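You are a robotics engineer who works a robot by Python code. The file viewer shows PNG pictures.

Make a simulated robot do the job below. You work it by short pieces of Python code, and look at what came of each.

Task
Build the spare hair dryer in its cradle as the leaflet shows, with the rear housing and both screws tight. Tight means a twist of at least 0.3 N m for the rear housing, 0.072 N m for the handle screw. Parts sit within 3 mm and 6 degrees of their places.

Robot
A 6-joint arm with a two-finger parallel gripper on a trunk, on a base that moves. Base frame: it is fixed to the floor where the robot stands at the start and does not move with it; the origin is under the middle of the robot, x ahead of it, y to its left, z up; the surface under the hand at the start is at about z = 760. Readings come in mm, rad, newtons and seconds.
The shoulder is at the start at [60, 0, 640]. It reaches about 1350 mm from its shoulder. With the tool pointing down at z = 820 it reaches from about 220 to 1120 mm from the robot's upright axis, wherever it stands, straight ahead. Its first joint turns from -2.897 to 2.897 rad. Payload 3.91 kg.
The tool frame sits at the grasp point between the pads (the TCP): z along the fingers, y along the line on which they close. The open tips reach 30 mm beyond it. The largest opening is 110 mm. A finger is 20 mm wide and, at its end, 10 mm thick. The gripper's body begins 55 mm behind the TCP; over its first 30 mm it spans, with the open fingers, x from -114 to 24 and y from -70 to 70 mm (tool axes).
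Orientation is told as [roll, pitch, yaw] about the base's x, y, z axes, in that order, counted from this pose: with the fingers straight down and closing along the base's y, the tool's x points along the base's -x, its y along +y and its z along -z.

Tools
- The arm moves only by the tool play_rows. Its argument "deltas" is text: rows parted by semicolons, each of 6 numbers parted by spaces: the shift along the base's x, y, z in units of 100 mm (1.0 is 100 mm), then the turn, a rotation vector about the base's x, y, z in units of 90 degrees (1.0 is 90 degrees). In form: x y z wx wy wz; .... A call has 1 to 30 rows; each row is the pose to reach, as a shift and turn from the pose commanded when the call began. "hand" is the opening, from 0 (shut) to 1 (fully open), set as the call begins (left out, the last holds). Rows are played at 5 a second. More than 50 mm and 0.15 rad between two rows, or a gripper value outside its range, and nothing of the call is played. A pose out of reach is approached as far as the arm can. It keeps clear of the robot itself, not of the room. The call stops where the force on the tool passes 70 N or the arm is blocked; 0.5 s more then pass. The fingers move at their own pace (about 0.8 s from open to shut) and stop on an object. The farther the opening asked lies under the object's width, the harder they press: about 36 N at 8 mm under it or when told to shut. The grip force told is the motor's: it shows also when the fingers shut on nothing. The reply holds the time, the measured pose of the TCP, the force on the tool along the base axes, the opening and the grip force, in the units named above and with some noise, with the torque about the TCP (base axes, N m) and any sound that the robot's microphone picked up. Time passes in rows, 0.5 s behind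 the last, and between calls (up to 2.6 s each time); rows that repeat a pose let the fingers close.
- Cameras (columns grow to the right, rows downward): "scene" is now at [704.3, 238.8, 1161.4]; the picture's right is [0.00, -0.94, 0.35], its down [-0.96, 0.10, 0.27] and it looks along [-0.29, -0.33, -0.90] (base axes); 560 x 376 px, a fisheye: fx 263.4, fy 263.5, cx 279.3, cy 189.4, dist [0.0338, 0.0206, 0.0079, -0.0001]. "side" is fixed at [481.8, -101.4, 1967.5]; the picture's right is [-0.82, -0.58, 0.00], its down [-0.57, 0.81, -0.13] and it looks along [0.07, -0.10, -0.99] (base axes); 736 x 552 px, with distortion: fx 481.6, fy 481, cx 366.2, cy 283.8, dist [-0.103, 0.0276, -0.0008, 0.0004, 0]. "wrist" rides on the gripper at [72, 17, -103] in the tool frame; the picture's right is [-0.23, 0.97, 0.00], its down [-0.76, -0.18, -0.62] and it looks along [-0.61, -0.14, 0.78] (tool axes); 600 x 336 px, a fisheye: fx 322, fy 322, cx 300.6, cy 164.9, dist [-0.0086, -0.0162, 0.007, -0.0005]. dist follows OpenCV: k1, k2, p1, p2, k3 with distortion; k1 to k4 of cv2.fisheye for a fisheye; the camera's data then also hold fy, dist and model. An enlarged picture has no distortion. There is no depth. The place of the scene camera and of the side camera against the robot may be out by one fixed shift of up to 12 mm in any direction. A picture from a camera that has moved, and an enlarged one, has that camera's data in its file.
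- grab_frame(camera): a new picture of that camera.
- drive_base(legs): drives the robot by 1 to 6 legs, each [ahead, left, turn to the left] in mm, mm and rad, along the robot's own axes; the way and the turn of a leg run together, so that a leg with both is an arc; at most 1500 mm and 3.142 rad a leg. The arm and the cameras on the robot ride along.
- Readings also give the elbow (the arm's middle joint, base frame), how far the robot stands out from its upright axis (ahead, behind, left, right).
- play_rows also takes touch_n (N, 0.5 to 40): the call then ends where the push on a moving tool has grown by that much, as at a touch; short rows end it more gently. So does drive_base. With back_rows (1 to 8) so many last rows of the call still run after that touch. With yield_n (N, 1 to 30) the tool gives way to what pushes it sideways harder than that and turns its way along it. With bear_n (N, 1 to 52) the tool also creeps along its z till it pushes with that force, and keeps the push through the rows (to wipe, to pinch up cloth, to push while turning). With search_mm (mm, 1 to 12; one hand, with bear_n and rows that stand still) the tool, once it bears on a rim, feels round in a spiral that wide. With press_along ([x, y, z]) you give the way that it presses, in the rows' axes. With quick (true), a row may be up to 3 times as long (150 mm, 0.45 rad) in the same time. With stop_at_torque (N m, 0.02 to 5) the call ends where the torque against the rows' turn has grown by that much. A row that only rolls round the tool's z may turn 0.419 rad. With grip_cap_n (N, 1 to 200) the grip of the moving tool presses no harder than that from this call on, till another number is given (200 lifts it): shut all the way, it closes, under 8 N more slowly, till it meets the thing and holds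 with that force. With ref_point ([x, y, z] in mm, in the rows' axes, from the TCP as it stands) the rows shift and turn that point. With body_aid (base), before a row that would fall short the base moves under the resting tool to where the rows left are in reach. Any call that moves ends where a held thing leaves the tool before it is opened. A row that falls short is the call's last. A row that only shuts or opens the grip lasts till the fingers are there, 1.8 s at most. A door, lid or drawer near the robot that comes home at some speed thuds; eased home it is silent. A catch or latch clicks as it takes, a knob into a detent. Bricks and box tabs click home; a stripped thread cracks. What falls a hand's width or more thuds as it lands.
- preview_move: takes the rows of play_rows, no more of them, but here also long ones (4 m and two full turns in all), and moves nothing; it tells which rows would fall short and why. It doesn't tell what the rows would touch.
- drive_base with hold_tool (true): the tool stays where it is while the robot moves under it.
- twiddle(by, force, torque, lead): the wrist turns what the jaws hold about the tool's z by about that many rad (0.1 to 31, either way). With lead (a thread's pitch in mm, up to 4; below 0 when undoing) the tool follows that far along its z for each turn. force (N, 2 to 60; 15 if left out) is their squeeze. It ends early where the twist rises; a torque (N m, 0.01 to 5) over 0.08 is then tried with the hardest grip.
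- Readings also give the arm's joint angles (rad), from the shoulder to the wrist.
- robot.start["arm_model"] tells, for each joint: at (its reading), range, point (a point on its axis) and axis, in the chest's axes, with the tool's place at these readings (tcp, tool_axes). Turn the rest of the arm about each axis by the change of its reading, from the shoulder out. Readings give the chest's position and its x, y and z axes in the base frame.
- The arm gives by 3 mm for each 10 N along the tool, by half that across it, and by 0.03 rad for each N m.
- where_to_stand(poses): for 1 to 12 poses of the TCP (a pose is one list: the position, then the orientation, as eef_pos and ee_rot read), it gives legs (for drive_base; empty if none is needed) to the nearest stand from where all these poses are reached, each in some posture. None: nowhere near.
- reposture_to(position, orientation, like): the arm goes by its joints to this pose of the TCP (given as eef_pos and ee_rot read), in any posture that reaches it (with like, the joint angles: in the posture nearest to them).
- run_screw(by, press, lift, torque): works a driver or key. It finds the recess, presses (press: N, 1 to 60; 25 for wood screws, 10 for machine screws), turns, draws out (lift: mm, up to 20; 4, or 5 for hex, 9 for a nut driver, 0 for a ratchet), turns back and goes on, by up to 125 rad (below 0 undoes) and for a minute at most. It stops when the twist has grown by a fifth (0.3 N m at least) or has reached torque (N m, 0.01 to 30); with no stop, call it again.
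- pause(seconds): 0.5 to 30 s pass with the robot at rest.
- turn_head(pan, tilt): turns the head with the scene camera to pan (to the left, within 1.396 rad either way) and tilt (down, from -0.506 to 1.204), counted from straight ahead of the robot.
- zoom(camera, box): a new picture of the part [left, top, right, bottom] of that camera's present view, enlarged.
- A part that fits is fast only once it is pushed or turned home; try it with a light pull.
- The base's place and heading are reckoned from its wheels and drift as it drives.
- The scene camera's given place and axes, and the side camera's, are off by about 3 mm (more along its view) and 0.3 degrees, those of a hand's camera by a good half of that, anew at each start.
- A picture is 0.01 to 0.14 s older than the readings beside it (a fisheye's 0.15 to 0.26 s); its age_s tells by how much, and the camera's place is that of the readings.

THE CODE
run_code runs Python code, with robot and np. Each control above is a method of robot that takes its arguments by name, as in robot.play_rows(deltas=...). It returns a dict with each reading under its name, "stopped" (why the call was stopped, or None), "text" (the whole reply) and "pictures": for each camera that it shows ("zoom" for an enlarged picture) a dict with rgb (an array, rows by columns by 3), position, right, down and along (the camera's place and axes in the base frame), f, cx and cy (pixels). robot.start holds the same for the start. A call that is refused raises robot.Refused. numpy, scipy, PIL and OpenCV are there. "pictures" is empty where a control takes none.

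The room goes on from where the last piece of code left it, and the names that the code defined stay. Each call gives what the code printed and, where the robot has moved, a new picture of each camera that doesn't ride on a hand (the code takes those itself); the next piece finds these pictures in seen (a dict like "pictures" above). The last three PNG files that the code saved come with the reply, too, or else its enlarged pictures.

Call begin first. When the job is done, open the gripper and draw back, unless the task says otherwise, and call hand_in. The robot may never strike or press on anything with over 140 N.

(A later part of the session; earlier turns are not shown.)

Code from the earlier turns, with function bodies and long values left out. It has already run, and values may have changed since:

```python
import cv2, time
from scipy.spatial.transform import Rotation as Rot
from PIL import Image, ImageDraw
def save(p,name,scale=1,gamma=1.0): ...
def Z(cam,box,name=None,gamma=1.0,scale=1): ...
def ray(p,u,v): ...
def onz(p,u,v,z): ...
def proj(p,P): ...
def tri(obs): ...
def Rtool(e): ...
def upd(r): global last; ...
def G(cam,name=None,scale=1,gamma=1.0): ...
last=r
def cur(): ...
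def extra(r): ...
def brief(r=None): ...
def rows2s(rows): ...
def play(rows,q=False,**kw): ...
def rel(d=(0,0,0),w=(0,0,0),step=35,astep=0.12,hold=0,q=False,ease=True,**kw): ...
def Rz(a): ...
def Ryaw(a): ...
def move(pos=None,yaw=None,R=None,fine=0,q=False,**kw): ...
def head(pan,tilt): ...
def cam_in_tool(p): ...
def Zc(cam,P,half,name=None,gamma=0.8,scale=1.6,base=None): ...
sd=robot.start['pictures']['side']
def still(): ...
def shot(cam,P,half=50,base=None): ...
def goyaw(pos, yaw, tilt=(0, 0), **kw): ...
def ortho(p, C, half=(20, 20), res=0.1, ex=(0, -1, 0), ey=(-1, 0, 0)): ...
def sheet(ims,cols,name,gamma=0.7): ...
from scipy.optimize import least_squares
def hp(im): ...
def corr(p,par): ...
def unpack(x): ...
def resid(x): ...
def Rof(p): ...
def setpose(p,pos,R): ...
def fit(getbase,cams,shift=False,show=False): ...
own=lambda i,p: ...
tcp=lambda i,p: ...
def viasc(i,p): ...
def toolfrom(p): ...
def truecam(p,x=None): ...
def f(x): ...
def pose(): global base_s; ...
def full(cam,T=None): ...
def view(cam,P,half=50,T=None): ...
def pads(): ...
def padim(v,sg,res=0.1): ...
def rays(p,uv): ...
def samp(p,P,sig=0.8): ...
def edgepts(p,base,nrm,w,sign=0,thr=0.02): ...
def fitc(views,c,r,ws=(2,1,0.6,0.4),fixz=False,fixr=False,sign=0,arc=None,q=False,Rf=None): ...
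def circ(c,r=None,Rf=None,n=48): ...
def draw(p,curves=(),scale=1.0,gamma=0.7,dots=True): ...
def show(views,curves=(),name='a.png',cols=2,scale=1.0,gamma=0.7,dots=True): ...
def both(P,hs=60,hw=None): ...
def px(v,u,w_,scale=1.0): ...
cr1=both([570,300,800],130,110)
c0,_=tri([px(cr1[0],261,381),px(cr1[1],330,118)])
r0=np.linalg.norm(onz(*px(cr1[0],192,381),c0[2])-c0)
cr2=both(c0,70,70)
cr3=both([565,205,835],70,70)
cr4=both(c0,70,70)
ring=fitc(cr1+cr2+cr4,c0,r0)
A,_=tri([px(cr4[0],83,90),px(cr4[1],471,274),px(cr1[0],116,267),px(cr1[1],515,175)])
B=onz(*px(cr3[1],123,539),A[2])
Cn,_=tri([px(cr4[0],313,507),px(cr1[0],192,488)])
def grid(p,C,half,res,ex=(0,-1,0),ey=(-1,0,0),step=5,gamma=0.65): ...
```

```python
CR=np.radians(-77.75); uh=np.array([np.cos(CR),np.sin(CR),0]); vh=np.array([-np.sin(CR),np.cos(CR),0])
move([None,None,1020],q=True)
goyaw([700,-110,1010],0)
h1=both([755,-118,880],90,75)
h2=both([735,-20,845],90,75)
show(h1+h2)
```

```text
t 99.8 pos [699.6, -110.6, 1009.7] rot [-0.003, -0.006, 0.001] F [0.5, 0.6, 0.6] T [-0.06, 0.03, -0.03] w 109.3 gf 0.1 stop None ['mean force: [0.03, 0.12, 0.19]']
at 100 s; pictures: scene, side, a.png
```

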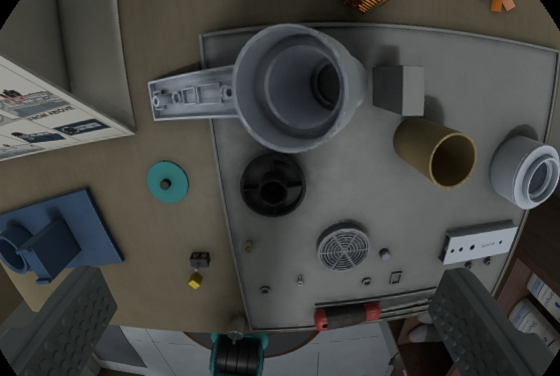

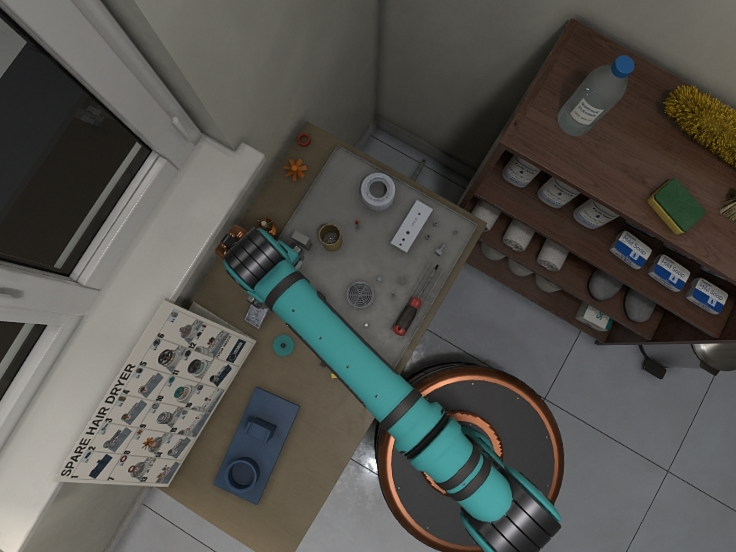

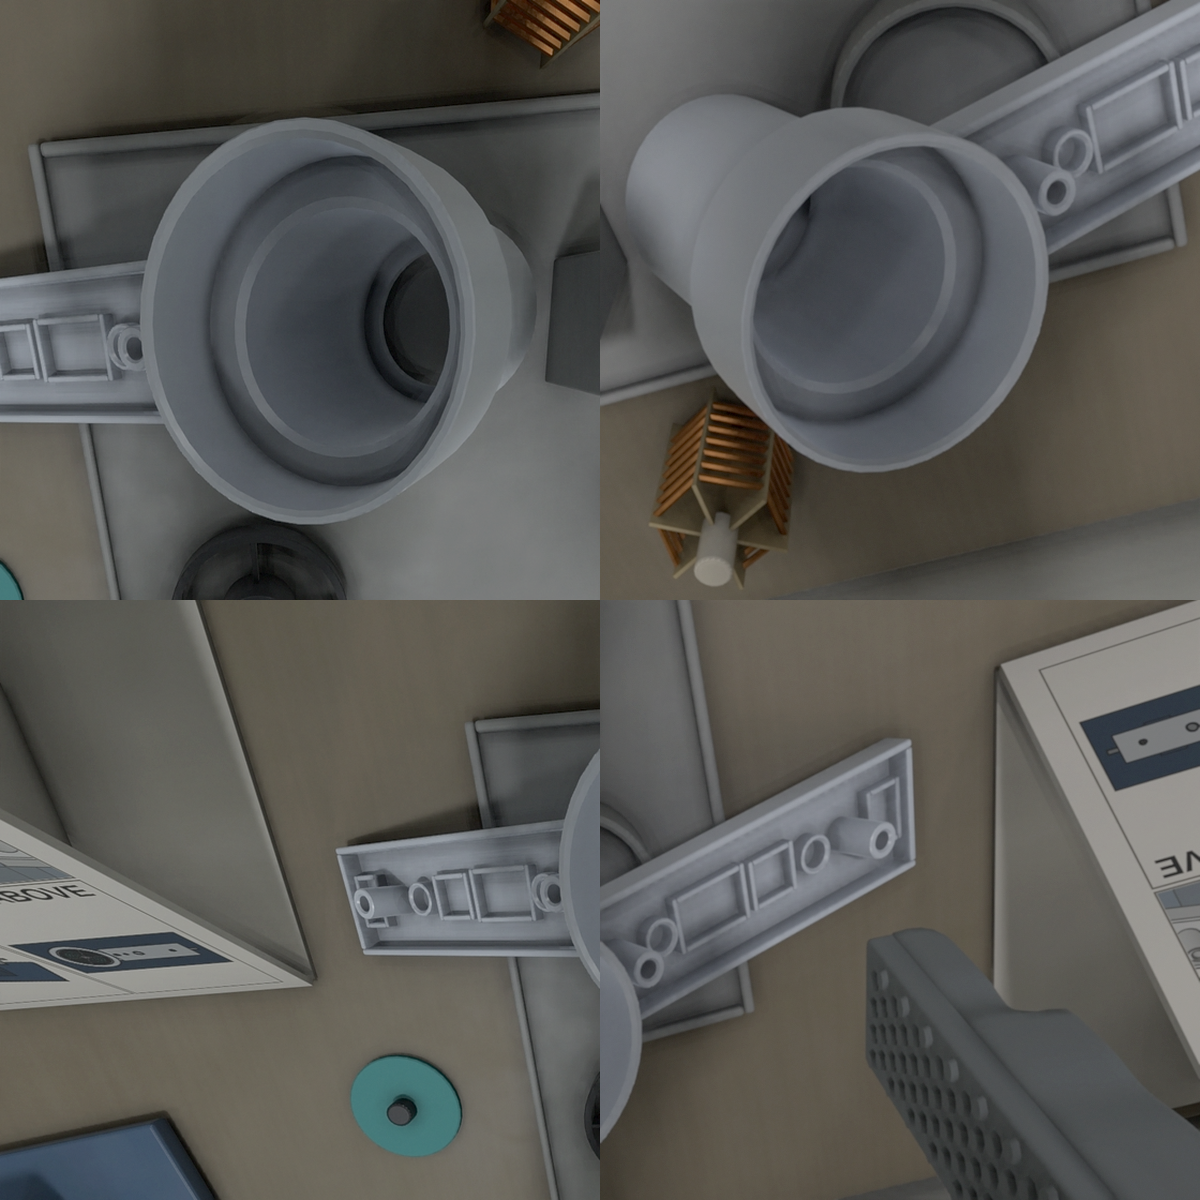

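```python
def fitpts(obs,z0,fixz=False):
    O=[ray(*o) for o in obs]; X=np.array([o+d*(z0-o[2])/d[2] for o,d in O]); c=X.mean(0); r=np.linalg.norm(X-c,axis=1).mean()
    def f(y): return np.r_[[np.linalg.norm((o+d*(y[2]-o[2])/d[2]-y[:3]))-y[3] for o,d in O],(y[2]-z0)*(100 if fixz else 0.003)]
    so=least_squares(f,np.r_[c,r]); print('pts',so.x.round(2),np.abs(so.fun[:-1]).max().round(2)); return so.x
def pts(v,L,off=(0,0)): return [px(v,u-off[0],w-off[1]) for u,w in L]
c=fitpts(pts(h1[0],[(141,320),(300,118),(305,523),(472,310)])+pts(h1[1],[(1048,280),(920,126),(743,320),(865,471)],(600,0)),880)
rim=fitc(h1,c[:3],c[3],ws=(0.8,0.5,0.3))
c=fitpts(pts(h1[0],[(245,325),(345,207),(340,447)])+pts(h1[1],[(944,262),(830,385),(900,180)],(600,0)),850)
bore=fitc(h1,c[:3],c[3],ws=(0.8,0.5,0.3),arc='far')
p1,_=tri([px(h1[0],135,348),px(h1[1],456,191),px(h2[1],49,368),px(h2[0],553,291)]);print(p1,_)
p2,_=tri([px(h2[0],365,304),px(h2[1],283,239)]);print(p2,_)
print('dir',np.degrees(np.arctan2(*(p2-rim[:3])[1::-1])),np.linalg.norm((p2-rim[:3])[:2]),np.linalg.norm((p1-rim[:3])[:2]))
e1,_=tri([px(h2[0],336,249),px(h2[1],316,264)]);e2,_=tri([px(h2[0],364,354),px(h2[1],311,141)]);print(e1,e2,np.linalg.norm(e1-e2),np.linalg.norm(((e1+e2)/2-rim[:3])[:2]))
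show(h1,[circ(rim),circ(bore),circ([rim[0],rim[1],765,29.5])])
```

```text
pts [ 755.07 -119.16  879.47   37.44] 6.15
circle [ 754.83 -119.2   880.13   37.36] n 224 inl 0.79 med 0.071
pts [ 756.49 -135.06  851.36   28.71] 1.76
circle [ 756.59 -135.31  853.     27.95] n 114 inl 0.77 med 0.077
[752.71 -77.06 837.44] [0.34, 0.23, 0.06, 0.47]
[746.28   4.11 792.86] [0.19, 0.19]
dir 93.96617621333509 123.60756959123775 42.194584032781464
[765.78  22.33 770.48] [724.72  18.58 772.18] 41.26475048236295 139.98449613542095
at 100 s; pictures: a.png
```

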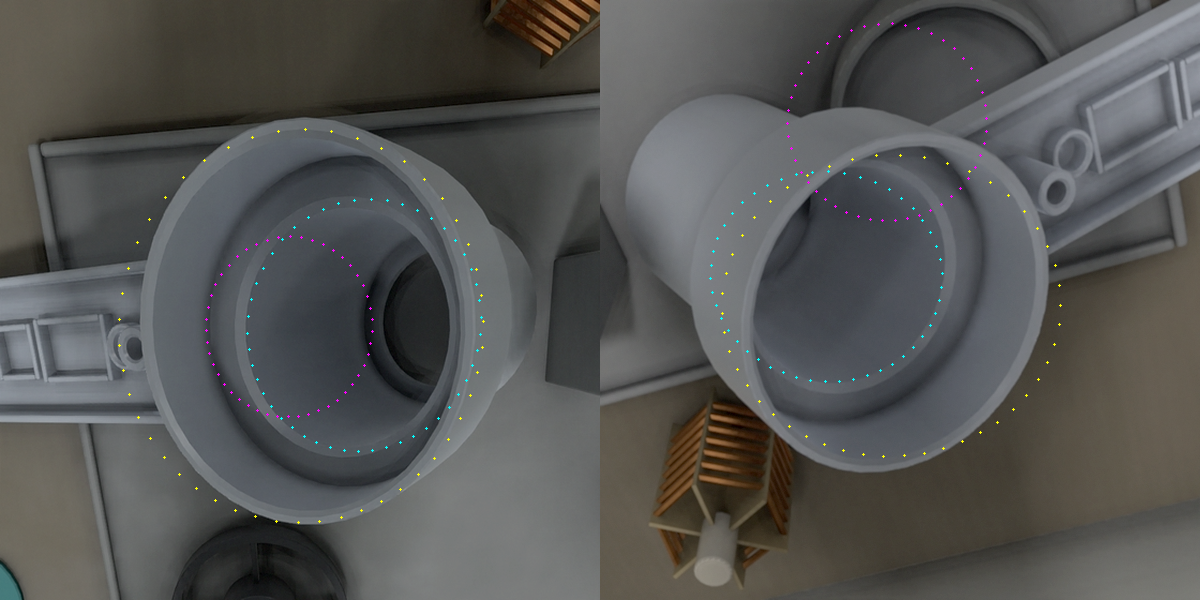

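```python
def frame(n,xh=(1,0,0)):
    n=np.array(n,float);n/=np.linalg.norm(n); x=np.array(xh,float); x=x-n*(x@n); x/=np.linalg.norm(x); return np.c_[x,np.cross(n,x),n]
def fitc3(views,c,r,n,ws=(1,0.6,0.4),sign=0,arc=None,q=False,fixr=False):
    c=np.array(c,float);Rf=frame(n); a=np.linspace(0,2*np.pi,120,endpoint=False); r00=r
    views=[v for v in views if v is not None]
    for w in ws:
        nn=np.c_[np.cos(a),np.sin(a),0*a]@Rf.T;D=[]
        for p in views:
            k=np.ones(len(a),bool)
            if arc is not None:
                d=p['position']-c; d=d-Rf[:,2]*(d@Rf[:,2]); d/=np.linalg.norm(d); cs=nn@d; k={'near':cs>-0.1,'far':cs<0.1}[arc]
            uv,wt=edgepts(p,c+r*nn[k],nn[k],w,sign)
            if len(uv): D.append((p['position'],rays(p,uv),wt))
        def f(y):
            nz=Rf@np.array([y[4],y[5],1]);o=[]
            for P,d,wt in D:
                X=P+d*(((y[:3]-P)@nz)/(d@nz))[:,None]; o.append((np.linalg.norm(X-y[:3],axis=1)-y[3])*wt/0.4)
            return np.r_[np.concatenate(o),(y[3]-r00)*(100 if fixr else 0.001)]
        so=least_squares(f,np.r_[c,r,0,0],loss='cauchy',f_scale=w/5);c=so.x[:3];r=so.x[3];Rf=frame(Rf@np.array([so.x[4],so.x[5],1]))
    e=np.abs(so.fun)
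    if not q: print('circle3',c.round(2),round(r,2),'n',np.round(Rf[:,2],4).tolist(),'tilt deg',np.degrees(np.arccos(abs(Rf[2,2]))).round(2),len(e),'inl',(e<0.15).mean().round(2))
    return np.r_[c,r],Rf
def fitpts3(obs,c0,r0,n0):
    O=[ray(*o) for o in obs];Rf=frame(n0)
    def f(y):
        nz=Rf@np.array([y[4],y[5],1]); return [np.linalg.norm(o+d*((y[:3]-o)@nz)/(d@nz)-y[:3])-y[3] for o,d in O]
    so=least_squares(f,np.r_[c0,r0,0,0]);n=Rf@np.array([so.x[4],so.x[5],1]);n/=np.linalg.norm(n);print('pts3',so.x[:4],n,np.abs(so.fun).max());return so.x[:4],n
hd=(p2-p1)/np.linalg.norm(p2-p1); n0=np.array([0,0,1.])-hd*hd[2]; n0/=np.linalg.norm(n0);print(hd,n0)
c,n=fitpts3(pts(h1[0],[(153,320),(300,130),(305,512),(460,310),(200,185),(415,190),(200,450),(420,440)])+pts(h1[1],[(1035,280),(920,138),(753,320),(865,461),(800,205),(1000,185),(990,400),(790,425)],(600,0)),[755,-119,880],36,n0)
rim,Rh=fitc3(h1,c[:3],c[3],n,ws=(0.6,0.4,0.3))
ax=Rh[:,2]
bore=fitc(h1,rim[:3]-ax*29,27,ws=(1,0.6,0.3),arc='far',Rf=Rh)
print('bore rel',Rh.T@(bore[:3]-rim[:3]))
Rh=frame(ax,p2-rim[:3])
for nm,x in (('p1',p1),('p2',p2),('e1',e1),('e2',e2)): print(nm,Rh.T@(x-rim[:3]))
show(h1,[circ(rim,None,Rh),circ(bore,None,Rh),circ(rim[:3]-ax*114,29.5,Rh)])
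```

```text
[-0.07  0.87 -0.48] [-0.04  0.48  0.88]
pts3 [ 755.8  -116.74  875.44   36.52] [-0.05  0.52  0.85] 1.0918187450268064
circle3 [ 755.34 -116.92  876.52] 35.94 n [-0.0367, 0.4875, 0.8724] tilt deg 29.27 240 inl 0.96
circle [ 756.21 -129.45  853.91   26.42] n 127 inl 0.94 med 0.048
bore rel [ -0.08   0.09 -25.86]
p1 [ 53.95  -0.35 -14.56]
p2 [146.78  -0.   -13.65]
e1 [172.3  -20.81 -25.  ]
e2 [170.87  20.42 -23.84]
at 100 s; pictures: a.png
```

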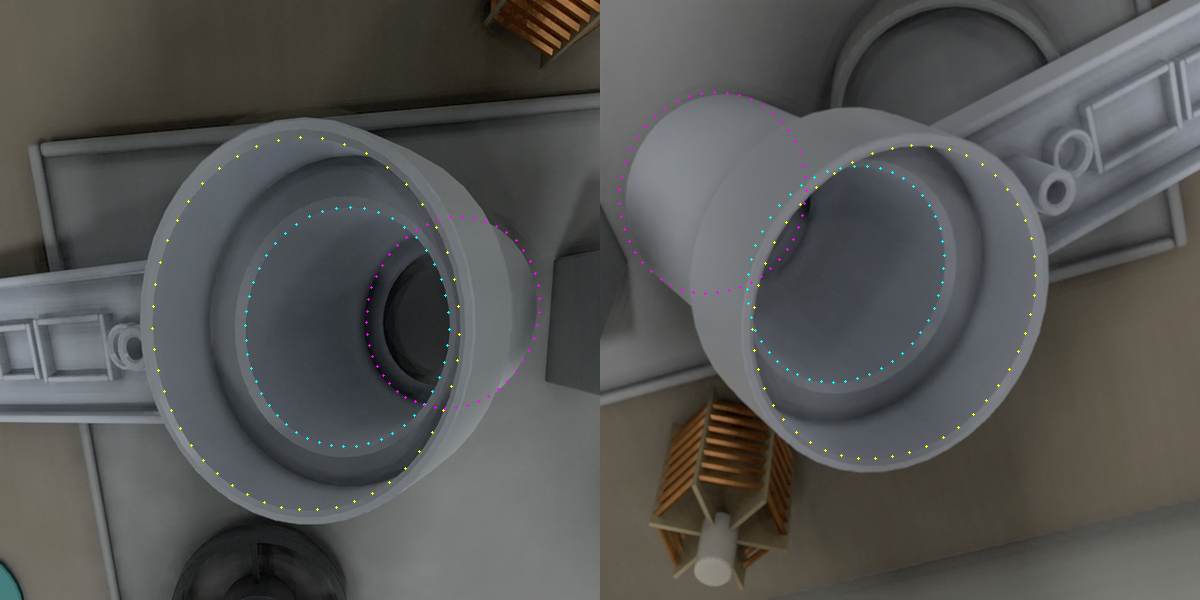

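```python
rimo=fitc(h1,rim[:3]+ax*1,38.3,ws=(0.8,0.5,0.3),arc='far',Rf=Rh); print(Rh.T@(rimo[:3]-rim[:3]))
bot=fitc([h1[1]],rim[:3]-ax*110,29,ws=(2,1,0.5),Rf=Rh,arc=lambda p,X,n:n[:,1]<0.3); print(Rh.T@(bot[:3]-rim[:3]))
def err(P,R,T=None):
    p,Rc=T or pose(); return np.array(P,float)-p,Rot.from_matrix(R@Rc.T).as_rotvec()
def goto(P,R,tol=0.25,atol=0.003,n=5,q=False,**kw):
    if np.isscalar(R): R=Ryaw(R)
    for i in range(n+1):
        d,w=err(P,R)
        if not q: print('  err',d.round(2),(w*1000).round(1))
        if (np.linalg.norm(d)<tol and np.linalg.norm(w)<atol) or i==n: break
        r=rel(d,w,q=True,hold=2,**kw)
        if r['stopped']: break
    return d,w
Rg=np.c_[-Rh[:,0],np.cross(-ax,-Rh[:,0]),-ax]
move([690,-90,1030],yaw=1.6,hand=0.92,q=True)
move(rim[:3]+ax*100,R=Rg,hold=2)
goto(rim[:3]+ax*60,Rg)
print(last['joint angles'])
h3=both(rim[:3],150,90)
rim2,Rh2=fitc3(h3+h1,rim[:3],rim[3],ax,ws=(0.6,0.4,0.3))
show(h3,[circ(rim,None,Rh)])
```

```text
circle [ 755.26 -116.43  877.4    38.87] n 127 inl 0.97 med 0.036
[0.01 0.05 1.01]
Traceback (most recent call last):
  File "code31", line 3, in <module>
    bot=fitc([h1[1]],rim[:3]-ax*110,29,ws=(2,1,0.5),Rf=Rh,arc=lambda p,X,n:n[:,1]<0.3); print(Rh.T@(bot[:3]-rim[:3]))
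  File "code25", line 43, in fitc
    so=least_squares(f,x,loss='cauchy',f_scale=w/5); x=so.x
  File "code25", line 42, in f
    return np.r_[np.concatenate(o),((y[:3]-x0[:3])@nz)*(100 if fixz else 0.01),(y[3]-x0[3])*(100 if fixr else 0.01)]
                 ~~~~~~~~~~~~~~^^^
ValueError: need at least one array to concatenate
at 100 s; pictures: none, as the robot has not moved
```

```python
def err(P,R,T=None):
    p,Rc=T or pose(); return np.array(P,float)-p,Rot.from_matrix(R@Rc.T).as_rotvec()
def goto(P,R,tol=0.25,atol=0.003,n=5,q=False,**kw):
    if np.isscalar(R): R=Ryaw(R)
    for i in range(n+1):
        d,w=err(P,R)
        if not q: print('  err',d.round(2),(w*1000).round(1))
        if (np.linalg.norm(d)<tol and np.linalg.norm(w)<atol) or i==n: break
        r=rel(d,w,q=True,hold=2,**kw)
        if r['stopped']: break
    return d,w
Rg=np.c_[-Rh[:,0],np.cross(-ax,-Rh[:,0]),-ax]
move([690,-90,1030],yaw=1.6,hand=0.92,q=True)
move(rim[:3]+ax*100,R=Rg,hold=2)
goto(rim[:3]+ax*60,Rg)
print(last['joint angles'])
h3=both(rim[:3],150,90)
rim2,Rh2=fitc3(h3+h1,rim[:3],rim[3],ax,ws=(0.6,0.4,0.3))
show(h3,[circ(rim,None,Rh)])
```

```text
t 105.3 pos [752.8, -68.2, 963.8] rot [0.009, 0.511, 1.645] F [-0.2, -0.2, 0.1] T [-0.01, -0.03, -0.02] w 101.5 gf 0.2 stop None ['mean force: [-0.59, 0.13, 0.04]']
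  err [  1.2  -20.1  -34.29] [ 1.2 -6.7  3.7]
  err [-0.93 -0.64  0.81] [ 0.7  0.3 -4.7]
  err [-0.11  0.41 -0.06] [ 0.3 -0.3  4.2]
  err [1.12 0.56 0.23] [ 0.6 -1.6 -5.2]
  err [-0.66 -0.28 -0.27] [-0.1  6.2  4.1]
  err [ 0.39 -0.14  0.04] [ 0.5 -3.8 -5.3]
[-0.017, 0.164, 0.0, 1.686, -0.532, 1.299, -1.485]
circle3 [ 755.4  -116.95  876.34] 35.91 n [-0.0326, 0.481, 0.8761] tilt deg 28.82 457 inl 0.8
at 109 s; pictures: scene, side, a.png
```

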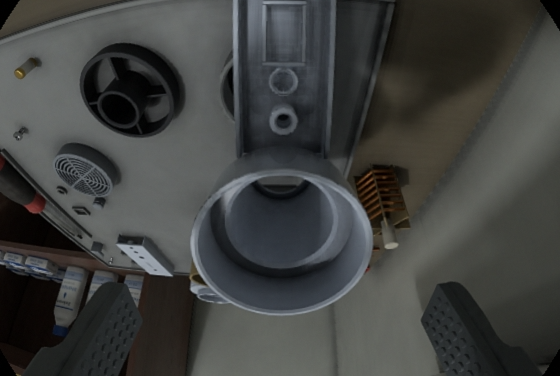

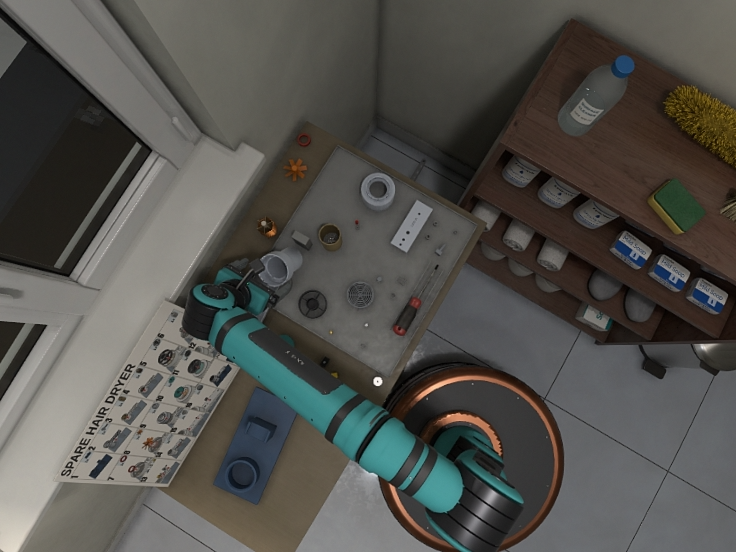

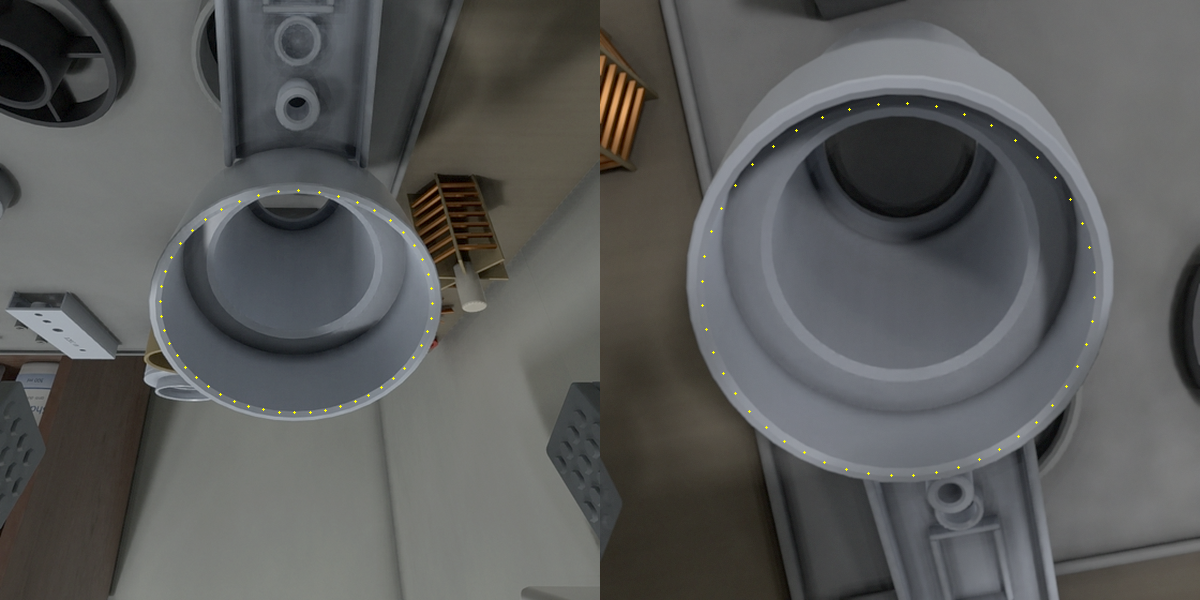

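```python
c,n=fitpts3(pts(h3[1],[(901,93),(705,270),(1096,265),(900,465),(760,152),(1040,150),(760,408),(1040,410)],(600,0))+pts(h3[0],[(161,305),(432,305),(297,192),(297,412)]),rim[:3],36,ax)
rim3,Rh3=fitc3(h3,c[:3],c[3],n,ws=(0.6,0.4,0.3))
for v in h3+h1:
    fitc3([v],rim3[:3] if any(v is k for k in h3) else rim[:3],35.94,ax,ws=(0.6,0.4,0.3),fixr=True)
print(h3[0]['T'][0],last['eef_pos'],Rot.from_matrix(h3[0]['T'][1]@Rtool(last['ee_rot']).T).as_rotvec()*1000)
show(h3,[circ(rim3,None,Rh3)],scale=1.3)
```

```text
pts3 [ 754.94 -118.66  875.6    35.96] [-0.05  0.5   0.87] 0.9711876888306463
circle3 [ 755.03 -118.51  875.79] 35.88 n [-0.0359, 0.4869, 0.8727] tilt deg 29.22 241 inl 0.95
circle3 [ 755.07 -118.69  875.74] 35.94 n [-0.0355, 0.4854, 0.8736] tilt deg 29.12 120 inl 0.88
circle3 [ 755.04 -118.52  875.56] 35.94 n [-0.037, 0.4871, 0.8726] tilt deg 29.24 121 inl 0.98
circle3 [ 755.3  -116.9   876.49] 35.94 n [-0.037, 0.4846, 0.874] tilt deg 29.08 121 inl 0.98
circle3 [ 755.46 -116.98  876.33] 35.94 n [-0.0346, 0.4839, 0.8744] tilt deg 29.02 119 inl 0.93
[752.74 -87.53 928.82] [753.3, -86.9, 928.2] [ 0.06 -0.7   0.35]
at 109 s; pictures: a.png
```

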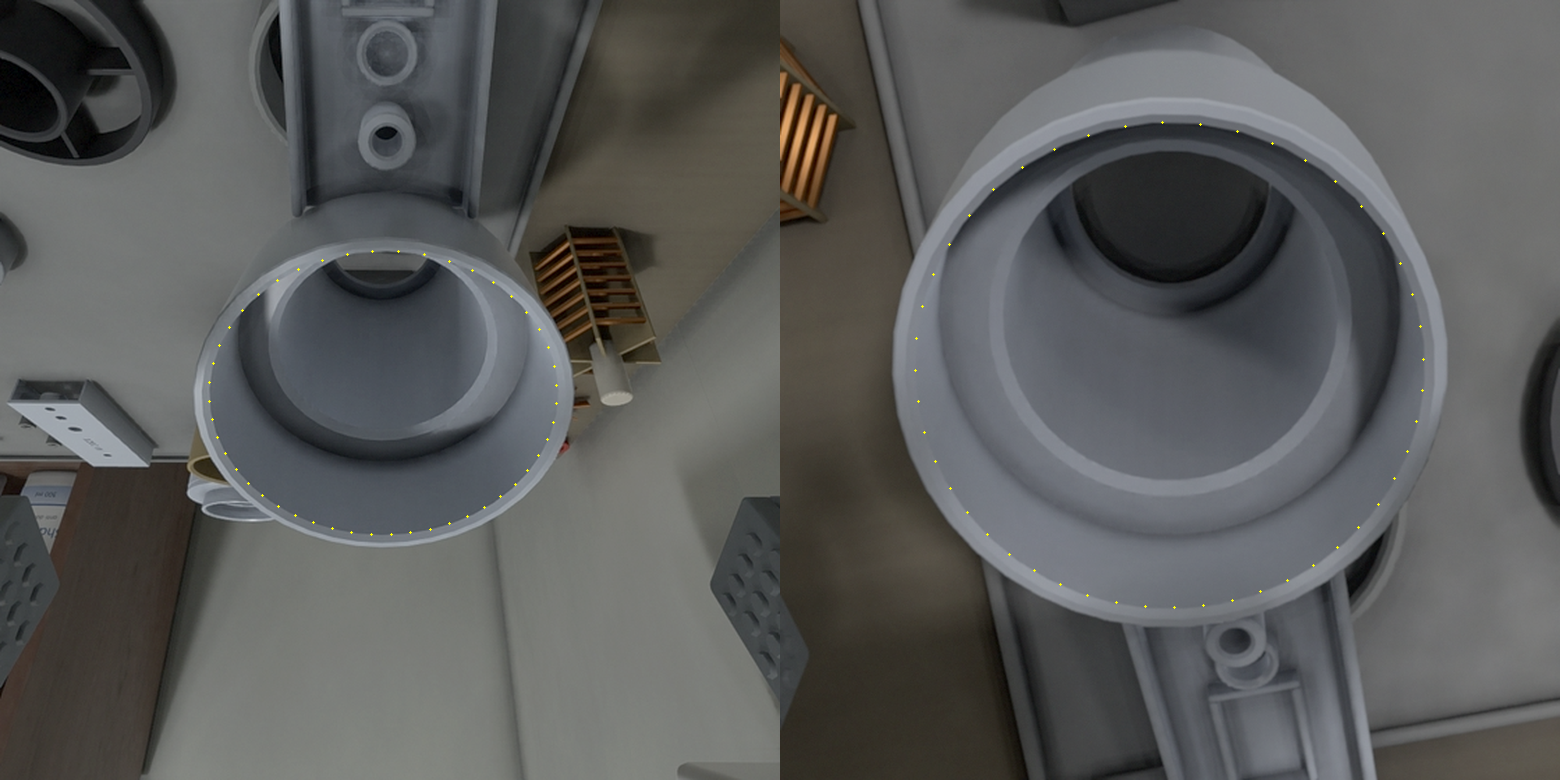

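```python
T=pose()
for d in [(0,0,0),(0,0,0),(.3,0,0),(.3,0,0),(.3,0,0),(.3,0,0),(-.3,0,0),(-.3,0,0),(-.3,0,0),(-.3,0,0),(0,.4,0),(0,.4,0),(0,-.4,0),(0,-.4,0),(0,0,.4),(0,0,.4),(0,0,0)]:
    rel(d,q=True,hold=2); T2=pose()
    print(d,(T2[0]-T[0]).round(2),(Rot.from_matrix(T2[1]@T[1].T).as_rotvec()*1000).round(1),(np.array(last['eef_pos'])-T2[0]).round(1),last['joint angles']); T=T2
```

```text
(0, 0, 0) [ 0.06 -0.    0.  ] [ 0.  -0.2 -0.5] [ 0.5  0.6 -0.6] [-0.017, 0.164, 0.0, 1.686, -0.532, 1.299, -1.484]
(0, 0, 0) [-0. -0.  0.] [ 0. -0. -0.] [ 0.5  0.6 -0.6] [-0.017, 0.164, 0.0, 1.686, -0.532, 1.299, -1.484]
(0.3, 0, 0) [0. 0. 0.] [0. 0. 0.] [ 0.5  0.6 -0.6] [-0.017, 0.164, 0.0, 1.686, -0.532, 1.299, -1.484]
(0.3, 0, 0) [ 0.89 -0.   -0.2 ] [ 0.   0.1 -0.1] [-0.1 -0.2 -0.5] [-0.017, 0.166, 0.0, 1.684, -0.532, 1.299, -1.484]
(0.3, 0, 0) [ 0.01  0.   -0.09] [-0.1 -0.1  0.1] [-0.2 -0.2 -0.4] [-0.017, 0.166, 0.0, 1.684, -0.532, 1.299, -1.484]
(0.3, 0, 0) [0. 0. 0.] [0. 0. 0.] [-0.2 -0.2 -0.4] [-0.017, 0.166, 0.0, 1.684, -0.532, 1.299, -1.484]
(-0.3, 0, 0) [0. 0. 0.] [0. 0. 0.] [-0.2 -0.2 -0.4] [-0.017, 0.166, 0.0, 1.684, -0.532, 1.299, -1.484]
(-0.3, 0, 0) [0.  0.  0.1] [0. 0. 0.] [-0.2 -0.2 -0.5] [-0.017, 0.166, 0.0, 1.684, -0.532, 1.299, -1.484]
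(-0.3, 0, 0) [0. 0. 0.] [0. 0. 0.] [-0.2 -0.2 -0.5] [-0.017, 0.166, 0.0, 1.684, -0.532, 1.299, -1.484]
(-0.3, 0, 0) [0. 0. 0.] [0. 0. 0.] [-0.2 -0.2 -0.5] [-0.017, 0.166, 0.0, 1.684, -0.532, 1.299, -1.484]
(0, 0.4, 0) [ 0.   0.  -0.1] [0. 0. 0.] [-0.2 -0.2 -0.4] [-0.017, 0.166, 0.0, 1.684, -0.532, 1.299, -1.484]
(0, 0.4, 0) [-0.   -0.    0.09] [ 0.1  0.  -0. ] [-0.2 -0.2 -0.5] [-0.017, 0.166, 0.0, 1.684, -0.532, 1.299, -1.484]
(0, -0.4, 0) [-1.1 -0.2  0.3] [-0.  0. -0.] [-0.7 -1.2 -0.3] [-0.017, 0.164, 0.0, 1.686, -0.532, 1.299, -1.484]
(0, -0.4, 0) [-0.    0.   -0.19] [-0.1 -0.1  0. ] [-0.8 -1.3 -0.3] [-0.017, 0.164, 0.0, 1.686, -0.532, 1.299, -1.484]
(0, 0, 0.4) [0. 0. 0.] [0. 0. 0.] [-0.8 -1.3 -0.3] [-0.017, 0.164, 0.0, 1.686, -0.532, 1.299, -1.484]
(0, 0, 0.4) [-0.1  -0.1   0.69] [ 0.1  0.  -0. ] [-0.8 -1.3 -0.3] [-0.017, 0.164, 0.0, 1.684, -0.532, 1.299, -1.485]
(0, 0, 0) [0.   0.   0.01] [-0.1 -0.   0. ] [-0.8 -1.3 -0.3] [-0.017, 0.164, 0.0, 1.684, -0.532, 1.299, -1.485]
at 121 s; pictures: scene, side
```

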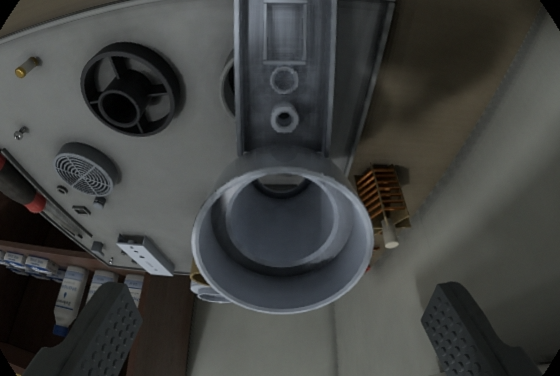

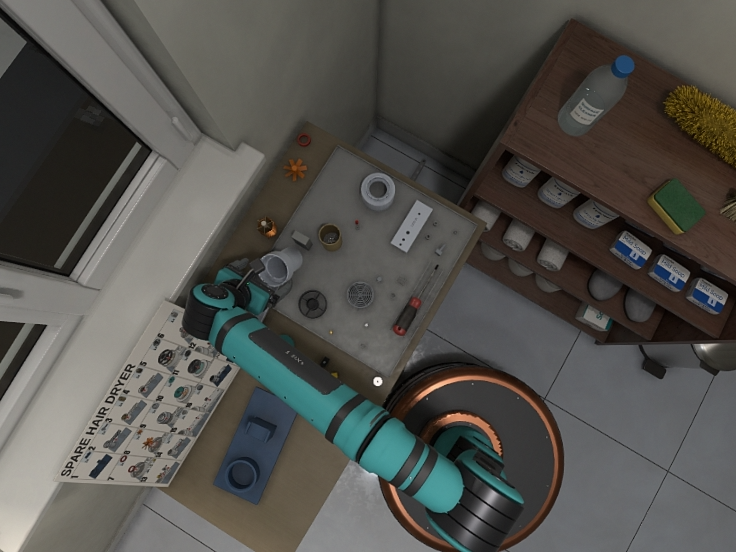

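```python
def wrel(dxy,T,**kw):
    "shift the fingertips sideways by turning about the wrist centre"
    z=T[1][:,2]; d=np.array(dxy,float); d=d-z*(d@z); w=np.cross(z,d)/235.
    return rel(np.cross(w,z*205),w,q=True,hold=2,**kw)
T=pose()
for d in [(.4,0),(.4,0),(.4,0),(.4,0),(-.4,0),(-.4,0),(-.4,0),(-.4,0),(0,.4),(0,.4),(0,.4),(0,.4),(0,-.4),(0,-.4),(0,-.4),(0,-.4)]:
    wrel(T[1]@np.r_[d,0],T); T2=pose()
    print(d,(T[1].T@(T2[0]+T2[1][:,2]*30-T[0]-T[1][:,2]*30)).round(2),(T[1].T@Rot.from_matrix(T2[1]@T[1].T).as_rotvec()*1000).round(1),last['joint angles']); T=T2
```

```text
(0.4, 0) [-0. -0.  0.] [ 0. -0. -0.] [-0.017, 0.164, 0.0, 1.684, -0.532, 1.299, -1.485]
(0.4, 0) [ 0.  0. -0.] [-0.  0.  0.] [-0.017, 0.164, 0.0, 1.684, -0.532, 1.299, -1.485]
(0.4, 0) [ 1.29  0.09 -0.07] [ 0.  -0.1  0. ] [-0.016, 0.164, 0.0, 1.684, -0.532, 1.3, -1.487]
(0.4, 0) [ 0.47  0.11 -0.65] [0. 0. 0.] [-0.016, 0.162, 0.0, 1.682, -0.531, 1.3, -1.487]
(-0.4, 0) [-0.98  0.03 -0.1 ] [-0.   0.1 -0. ] [-0.017, 0.162, 0.0, 1.684, -0.532, 1.3, -1.485]
(-0.4, 0) [0.07 0.01 0.28] [ 0.  -0.1  0. ] [-0.017, 0.162, 0.0, 1.684, -0.532, 1.3, -1.485]
(-0.4, 0) [-1.03 -0.67  0.1 ] [-0.   0.1  0.1] [-0.019, 0.164, 0.0, 1.684, -0.532, 1.3, -1.485]
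(-0.4, 0) [-0.01  0.    0.23] [ 0.  -0.1 -0.1] [-0.017, 0.164, 0.0, 1.684, -0.532, 1.3, -1.485]
(0, 0.4) [ 0.  0. -0.] [0. 0. 0.] [-0.017, 0.164, 0.0, 1.684, -0.532, 1.3, -1.485]
(0, 0.4) [ 0.  0. -0.] [0. 0. 0.] [-0.017, 0.164, 0.0, 1.684, -0.532, 1.3, -1.485]
(0, 0.4) [-0.05 -0.02  0.21] [-5.  -0.1  7.5] [-0.017, 0.166, 0.0, 1.682, -0.531, 1.306, -1.477]
(0, 0.4) [-0.04  1.19  0.32] [-0.2  0.1 -0.5] [-0.017, 0.164, 0.0, 1.684, -0.531, 1.304, -1.477]
(0, -0.4) [ 0.05 -0.1  -0.08] [ 0.1 -0.1  0.1] [-0.017, 0.164, 0.0, 1.684, -0.531, 1.304, -1.477]
(0, -0.4) [-0. -0.  0.] [-0.1 -0.  -0.1] [-0.017, 0.164, 0.0, 1.684, -0.531, 1.304, -1.478]
(0, -0.4) [ 0.  0. -0.] [0.1 0.  0.1] [-0.017, 0.164, 0.0, 1.684, -0.531, 1.304, -1.477]
(0, -0.4) [ 0.3  -0.79 -0.41] [-0. -0. -0.] [-0.017, 0.166, 0.0, 1.682, -0.531, 1.306, -1.478]
at 133 s; pictures: scene, side
```

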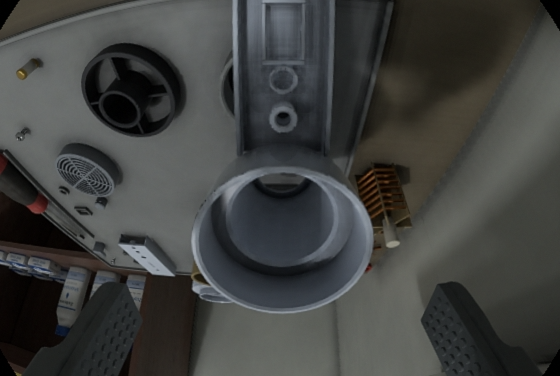

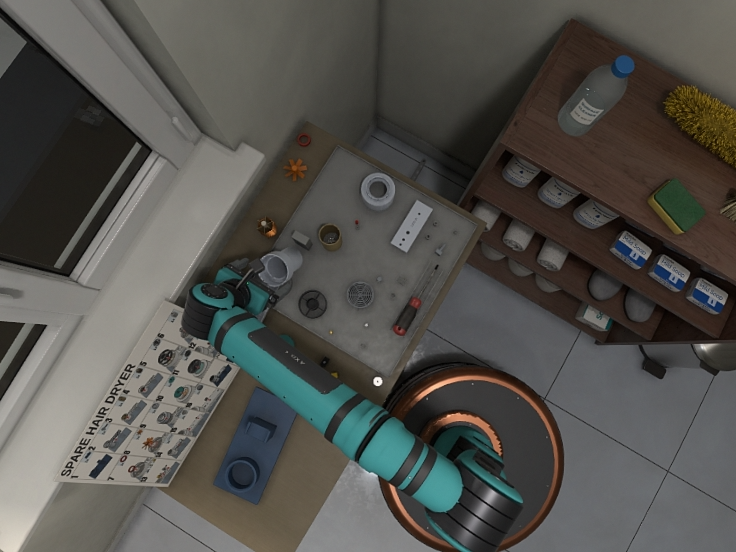

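```python
def nudge(d,w=(0,0,0),up=4.0,wig=0.024,zdir=None,**kw):
    z=-cur()[1][:,2] if zdir is None else np.array(zdir,float)
    d=np.array(d,float);w=np.array(w,float)
    w1=(Rot.from_rotvec(z*wig)*Rot.from_rotvec(w)).as_rotvec()
    return play([np.r_[d+z*up,w1],np.r_[d+z*up,w1],np.r_[d,w],np.r_[d,w],np.r_[d,w]],q=True,**kw)
Pt=rim3[:3]+Rh3[:,2]*60
for i in range(6):
    d,w=err(Pt,Rg); print(d.round(2),(w*1000).round(1)); nudge(d,w)
T=pose()
for d in [(.3,0,0),(.3,0,0),(-.3,0,0),(-.3,0,0),(0,.3,0),(0,.3,0),(0,-.3,0),(0,-.3,0)]:
    nudge(d); T2=pose()
    print(d,(T2[0]-T[0]).round(2),(Rot.from_matrix(T2[1]@T[1].T).as_rotvec()*1000).round(1)); T=T2
```

```text
[ 0.08 -1.52 -1.46] [ 0.5 -4.6  4. ]
[-0.58 -0.36  0.14] [-0.   2.  -4.8]
[ 0.3   0.14 -0.62] [-0.3  0.2 -4.9]
[ 0.25 -0.51  0.79] [-0.4 -1.5  4.6]
[-0.57  0.86  0.02] [-0.9 -1.2 -1.5]
[-0.15  0.38  0.34] [-1.2 -0.3  1.6]
(0.3, 0, 0) [-0.22  0.01  0.86] [0.3 2.2 2.2]
(0.3, 0, 0) [-0.21  0.48  0.67] [ 0.5 -0.9 -2.8]
(-0.3, 0, 0) [ 0.13 -0.27 -0.83] [ 0.4 -0.4  6.1]
(-0.3, 0, 0) [-0.28 -0.1   0.56] [0.4 1.8 0. ]
(0, 0.3, 0) [-0.36  0.89 -0.23] [ 1.  -7.5  0.1]
(0, 0.3, 0) [ 0.66 -0.27 -0.26] [-3.7  4.  -1. ]
(0, -0.3, 0) [-0.   -0.   -0.33] [ 0.2  1.9 -0.2]
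(0, -0.3, 0) [-0.08 -1.2   0.66] [0.4 1.6 0.1]
at 149 s; pictures: scene, side
```

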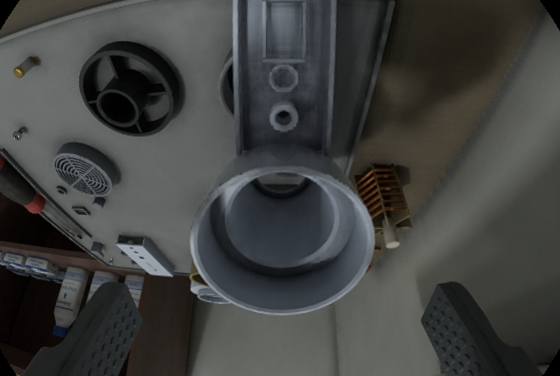

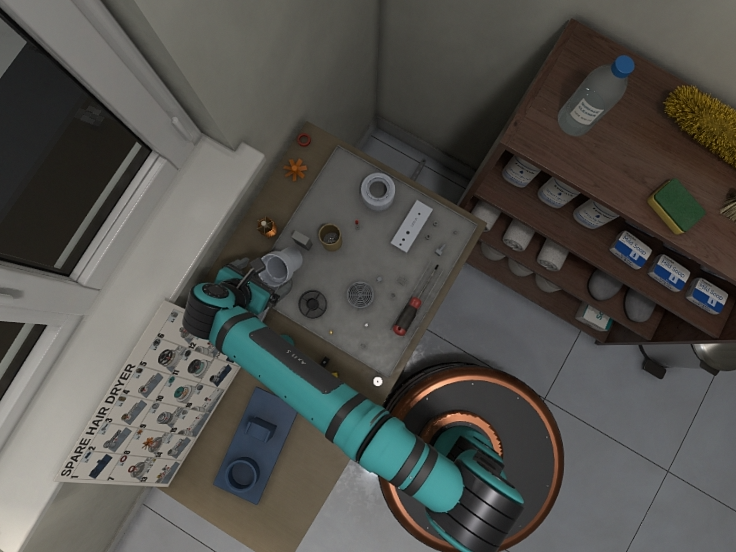

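```python
def goto(P,R,tol=0.45,atol=0.006,n=6,q=False,ztol=1.0,off=(0,0,0),**kw):
    "put the tool point off on P"
    if np.isscalar(R): R=Ryaw(R)
    P=np.array(P,float);off=np.array(off,float);k=0
    for i in range(n+1):
        p,Rc=pose(); d=P-p-Rc@off; w=Rot.from_matrix(R@Rc.T).as_rotvec(); dz=d@R[:,2]; dl=np.linalg.norm(d-dz*R[:,2])
        if (dl<tol and abs(dz)<ztol and np.linalg.norm(w)<atol) or i==n: break
        dt=P-R@off-p
        if np.linalg.norm(d)>2.5 or np.linalg.norm(w)>0.02: r=rel(dt,w,q=True,hold=2,**kw)
        else:
            k+=1; g=max(1/k,0.35) if k>1 else 0.8; r=nudge(dt*g,w*g,up=3)
        if r['stopped']: break
    if not q: print('  goto',i,'err',d.round(2),(w*1000).round(1),'F',last['wrist_force'])
    return d,w
h4=both(rim3[:3],150,90)
rim4,Rh4=fitc3(h4,rim3[:3],rim3[3],ax,ws=(1,0.6,0.4,0.3))
goto(rim4[:3]+ax*40,Rg)
d,w=err(rim4[:3]+ax*6,Rg); rel(d,w,step=5,touch_n=6,hold=1)
print(err(rim4[:3]+ax*6,Rg))
h5=both(rim4[:3],188,110); show(h5,[circ(rim4,None,Rh4)])
```

```text
circle3 [ 755.09 -118.46  875.99] 35.88 n [-0.0357, 0.4851, 0.8737] tilt deg 29.1 239 inl 0.93
  goto 3 err [-0.04 -0.26  0.32] [-3.  -3.5  1.7] F [-0.7, 0.4, 0.0]
t 154.2 pos [754.6, -117.0, 881.1] rot [-0.006, 0.518, 1.642] F [0.0, -0.1, 1.1] T [-0.01, 0.02, 0.03] w 101.5 gf 0.0 stop None []
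(array([ 0.66,  0.19, -0.23]), array([0., 0., 0.]))
at 154 s; pictures: scene, side, a.png
```

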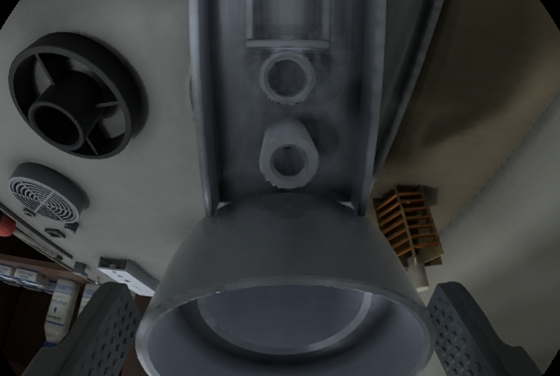

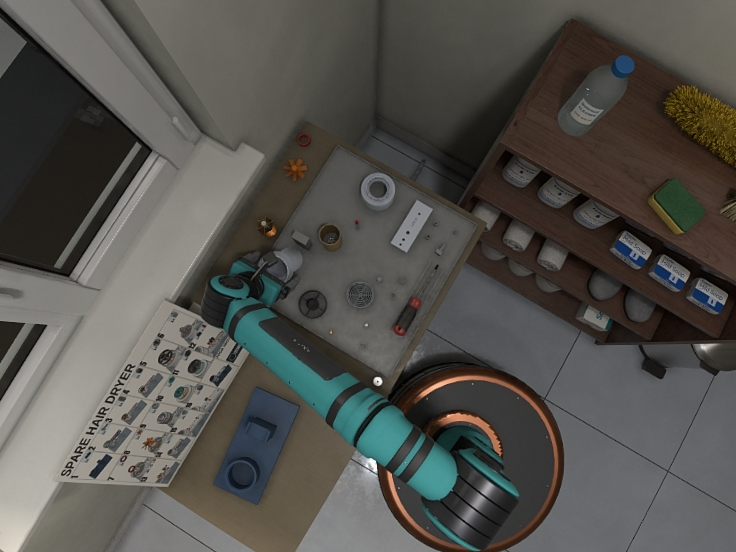

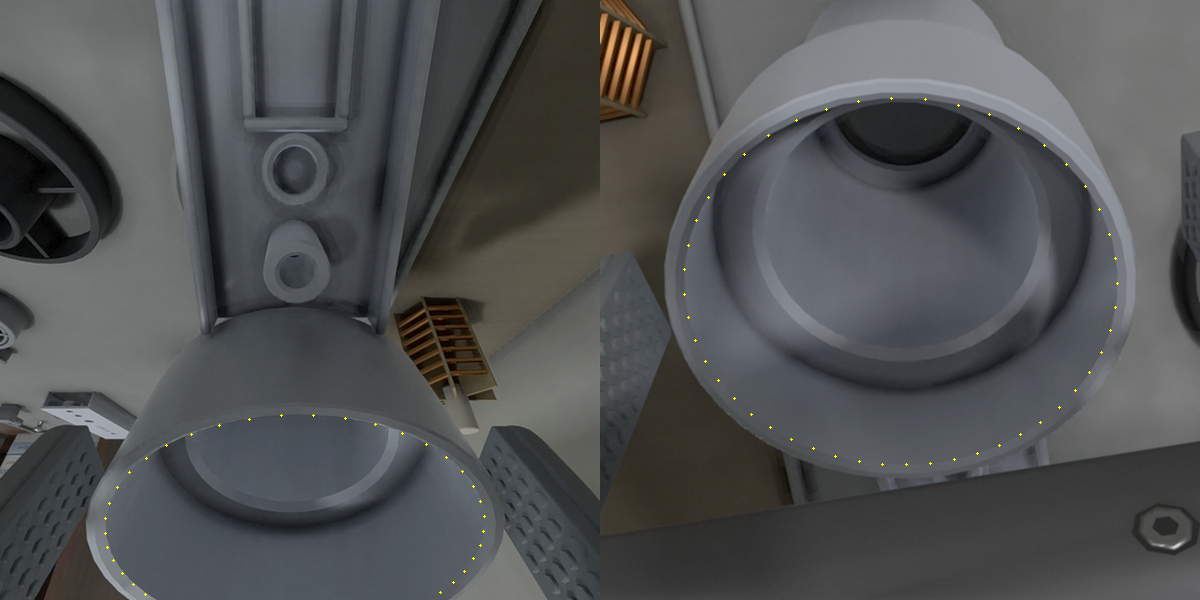

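```python
def grip(hand=0.0,n=8,**kw): return play([np.zeros(6)]*n,hand=hand,**kw)
grip(0.76,4)
grip(0.0,6)
rel([0,0,12],step=4,hold=2)
rel([-10,0,60],step=15,hold=2)
T=pose(); c=T[0]+T[1][:,2]*6
h6=both(c,188,110); rim6,Rh6=fitc3(h6,c,35.9,-T[1][:,2],ws=(1.5,1,0.6,0.4,0.3))
T=h6[0]['T']; print('in hand',T[1].T@(rim6[:3]-T[0]),(T[1].T@Rh6[:,2]).round(4)*1000)
show(h6,[circ(rim6,None,Rh6)])
```

```text
t 155.4 pos [754.4, -116.6, 880.7] rot [-0.005, 0.514, 1.641] F [0.7, 0.0, -0.3] T [-0.04, 0.0, 0.0] w 83.5 gf 0.1 stop None ['mean force: [-0.1, -0.06, 0.02]']
t 157.0 pos [753.9, -116.1, 881.5] rot [0.0, 0.516, 1.643] F [0.3, 0.0, 0.2] T [-0.07, 0.0, 0.0] w 76.9 gf 34.9 stop None ['mean force: [-0.02, -0.08, 0.12]']
t 158.5 pos [754.6, -115.4, 894.0] rot [0.0, 0.516, 1.643] F [-0.8, -0.3, -1.0] T [-0.03, 0.0, -0.03] w 76.9 gf 35.6 stop None ['mean force: [0.07, 0.07, -0.77]']
t 160.4 pos [745.6, -116.6, 952.7] rot [-0.003, 0.515, 1.643] F [-0.3, -1.1, -1.2] T [-0.04, 0.03, -0.01] w 76.9 gf 36.1 stop None ['mean force: [0.58, -0.28, -1.12]']
circle3 [ 745.43 -119.32  947.87] 35.91 n [-0.0361, 0.4846, 0.874] tilt deg 29.07 198 inl 0.97
in hand [-0.29 -0.01  5.78] [    8.3    -0.8 -1000. ]
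at 160 s; pictures: scene, side, a.png
```

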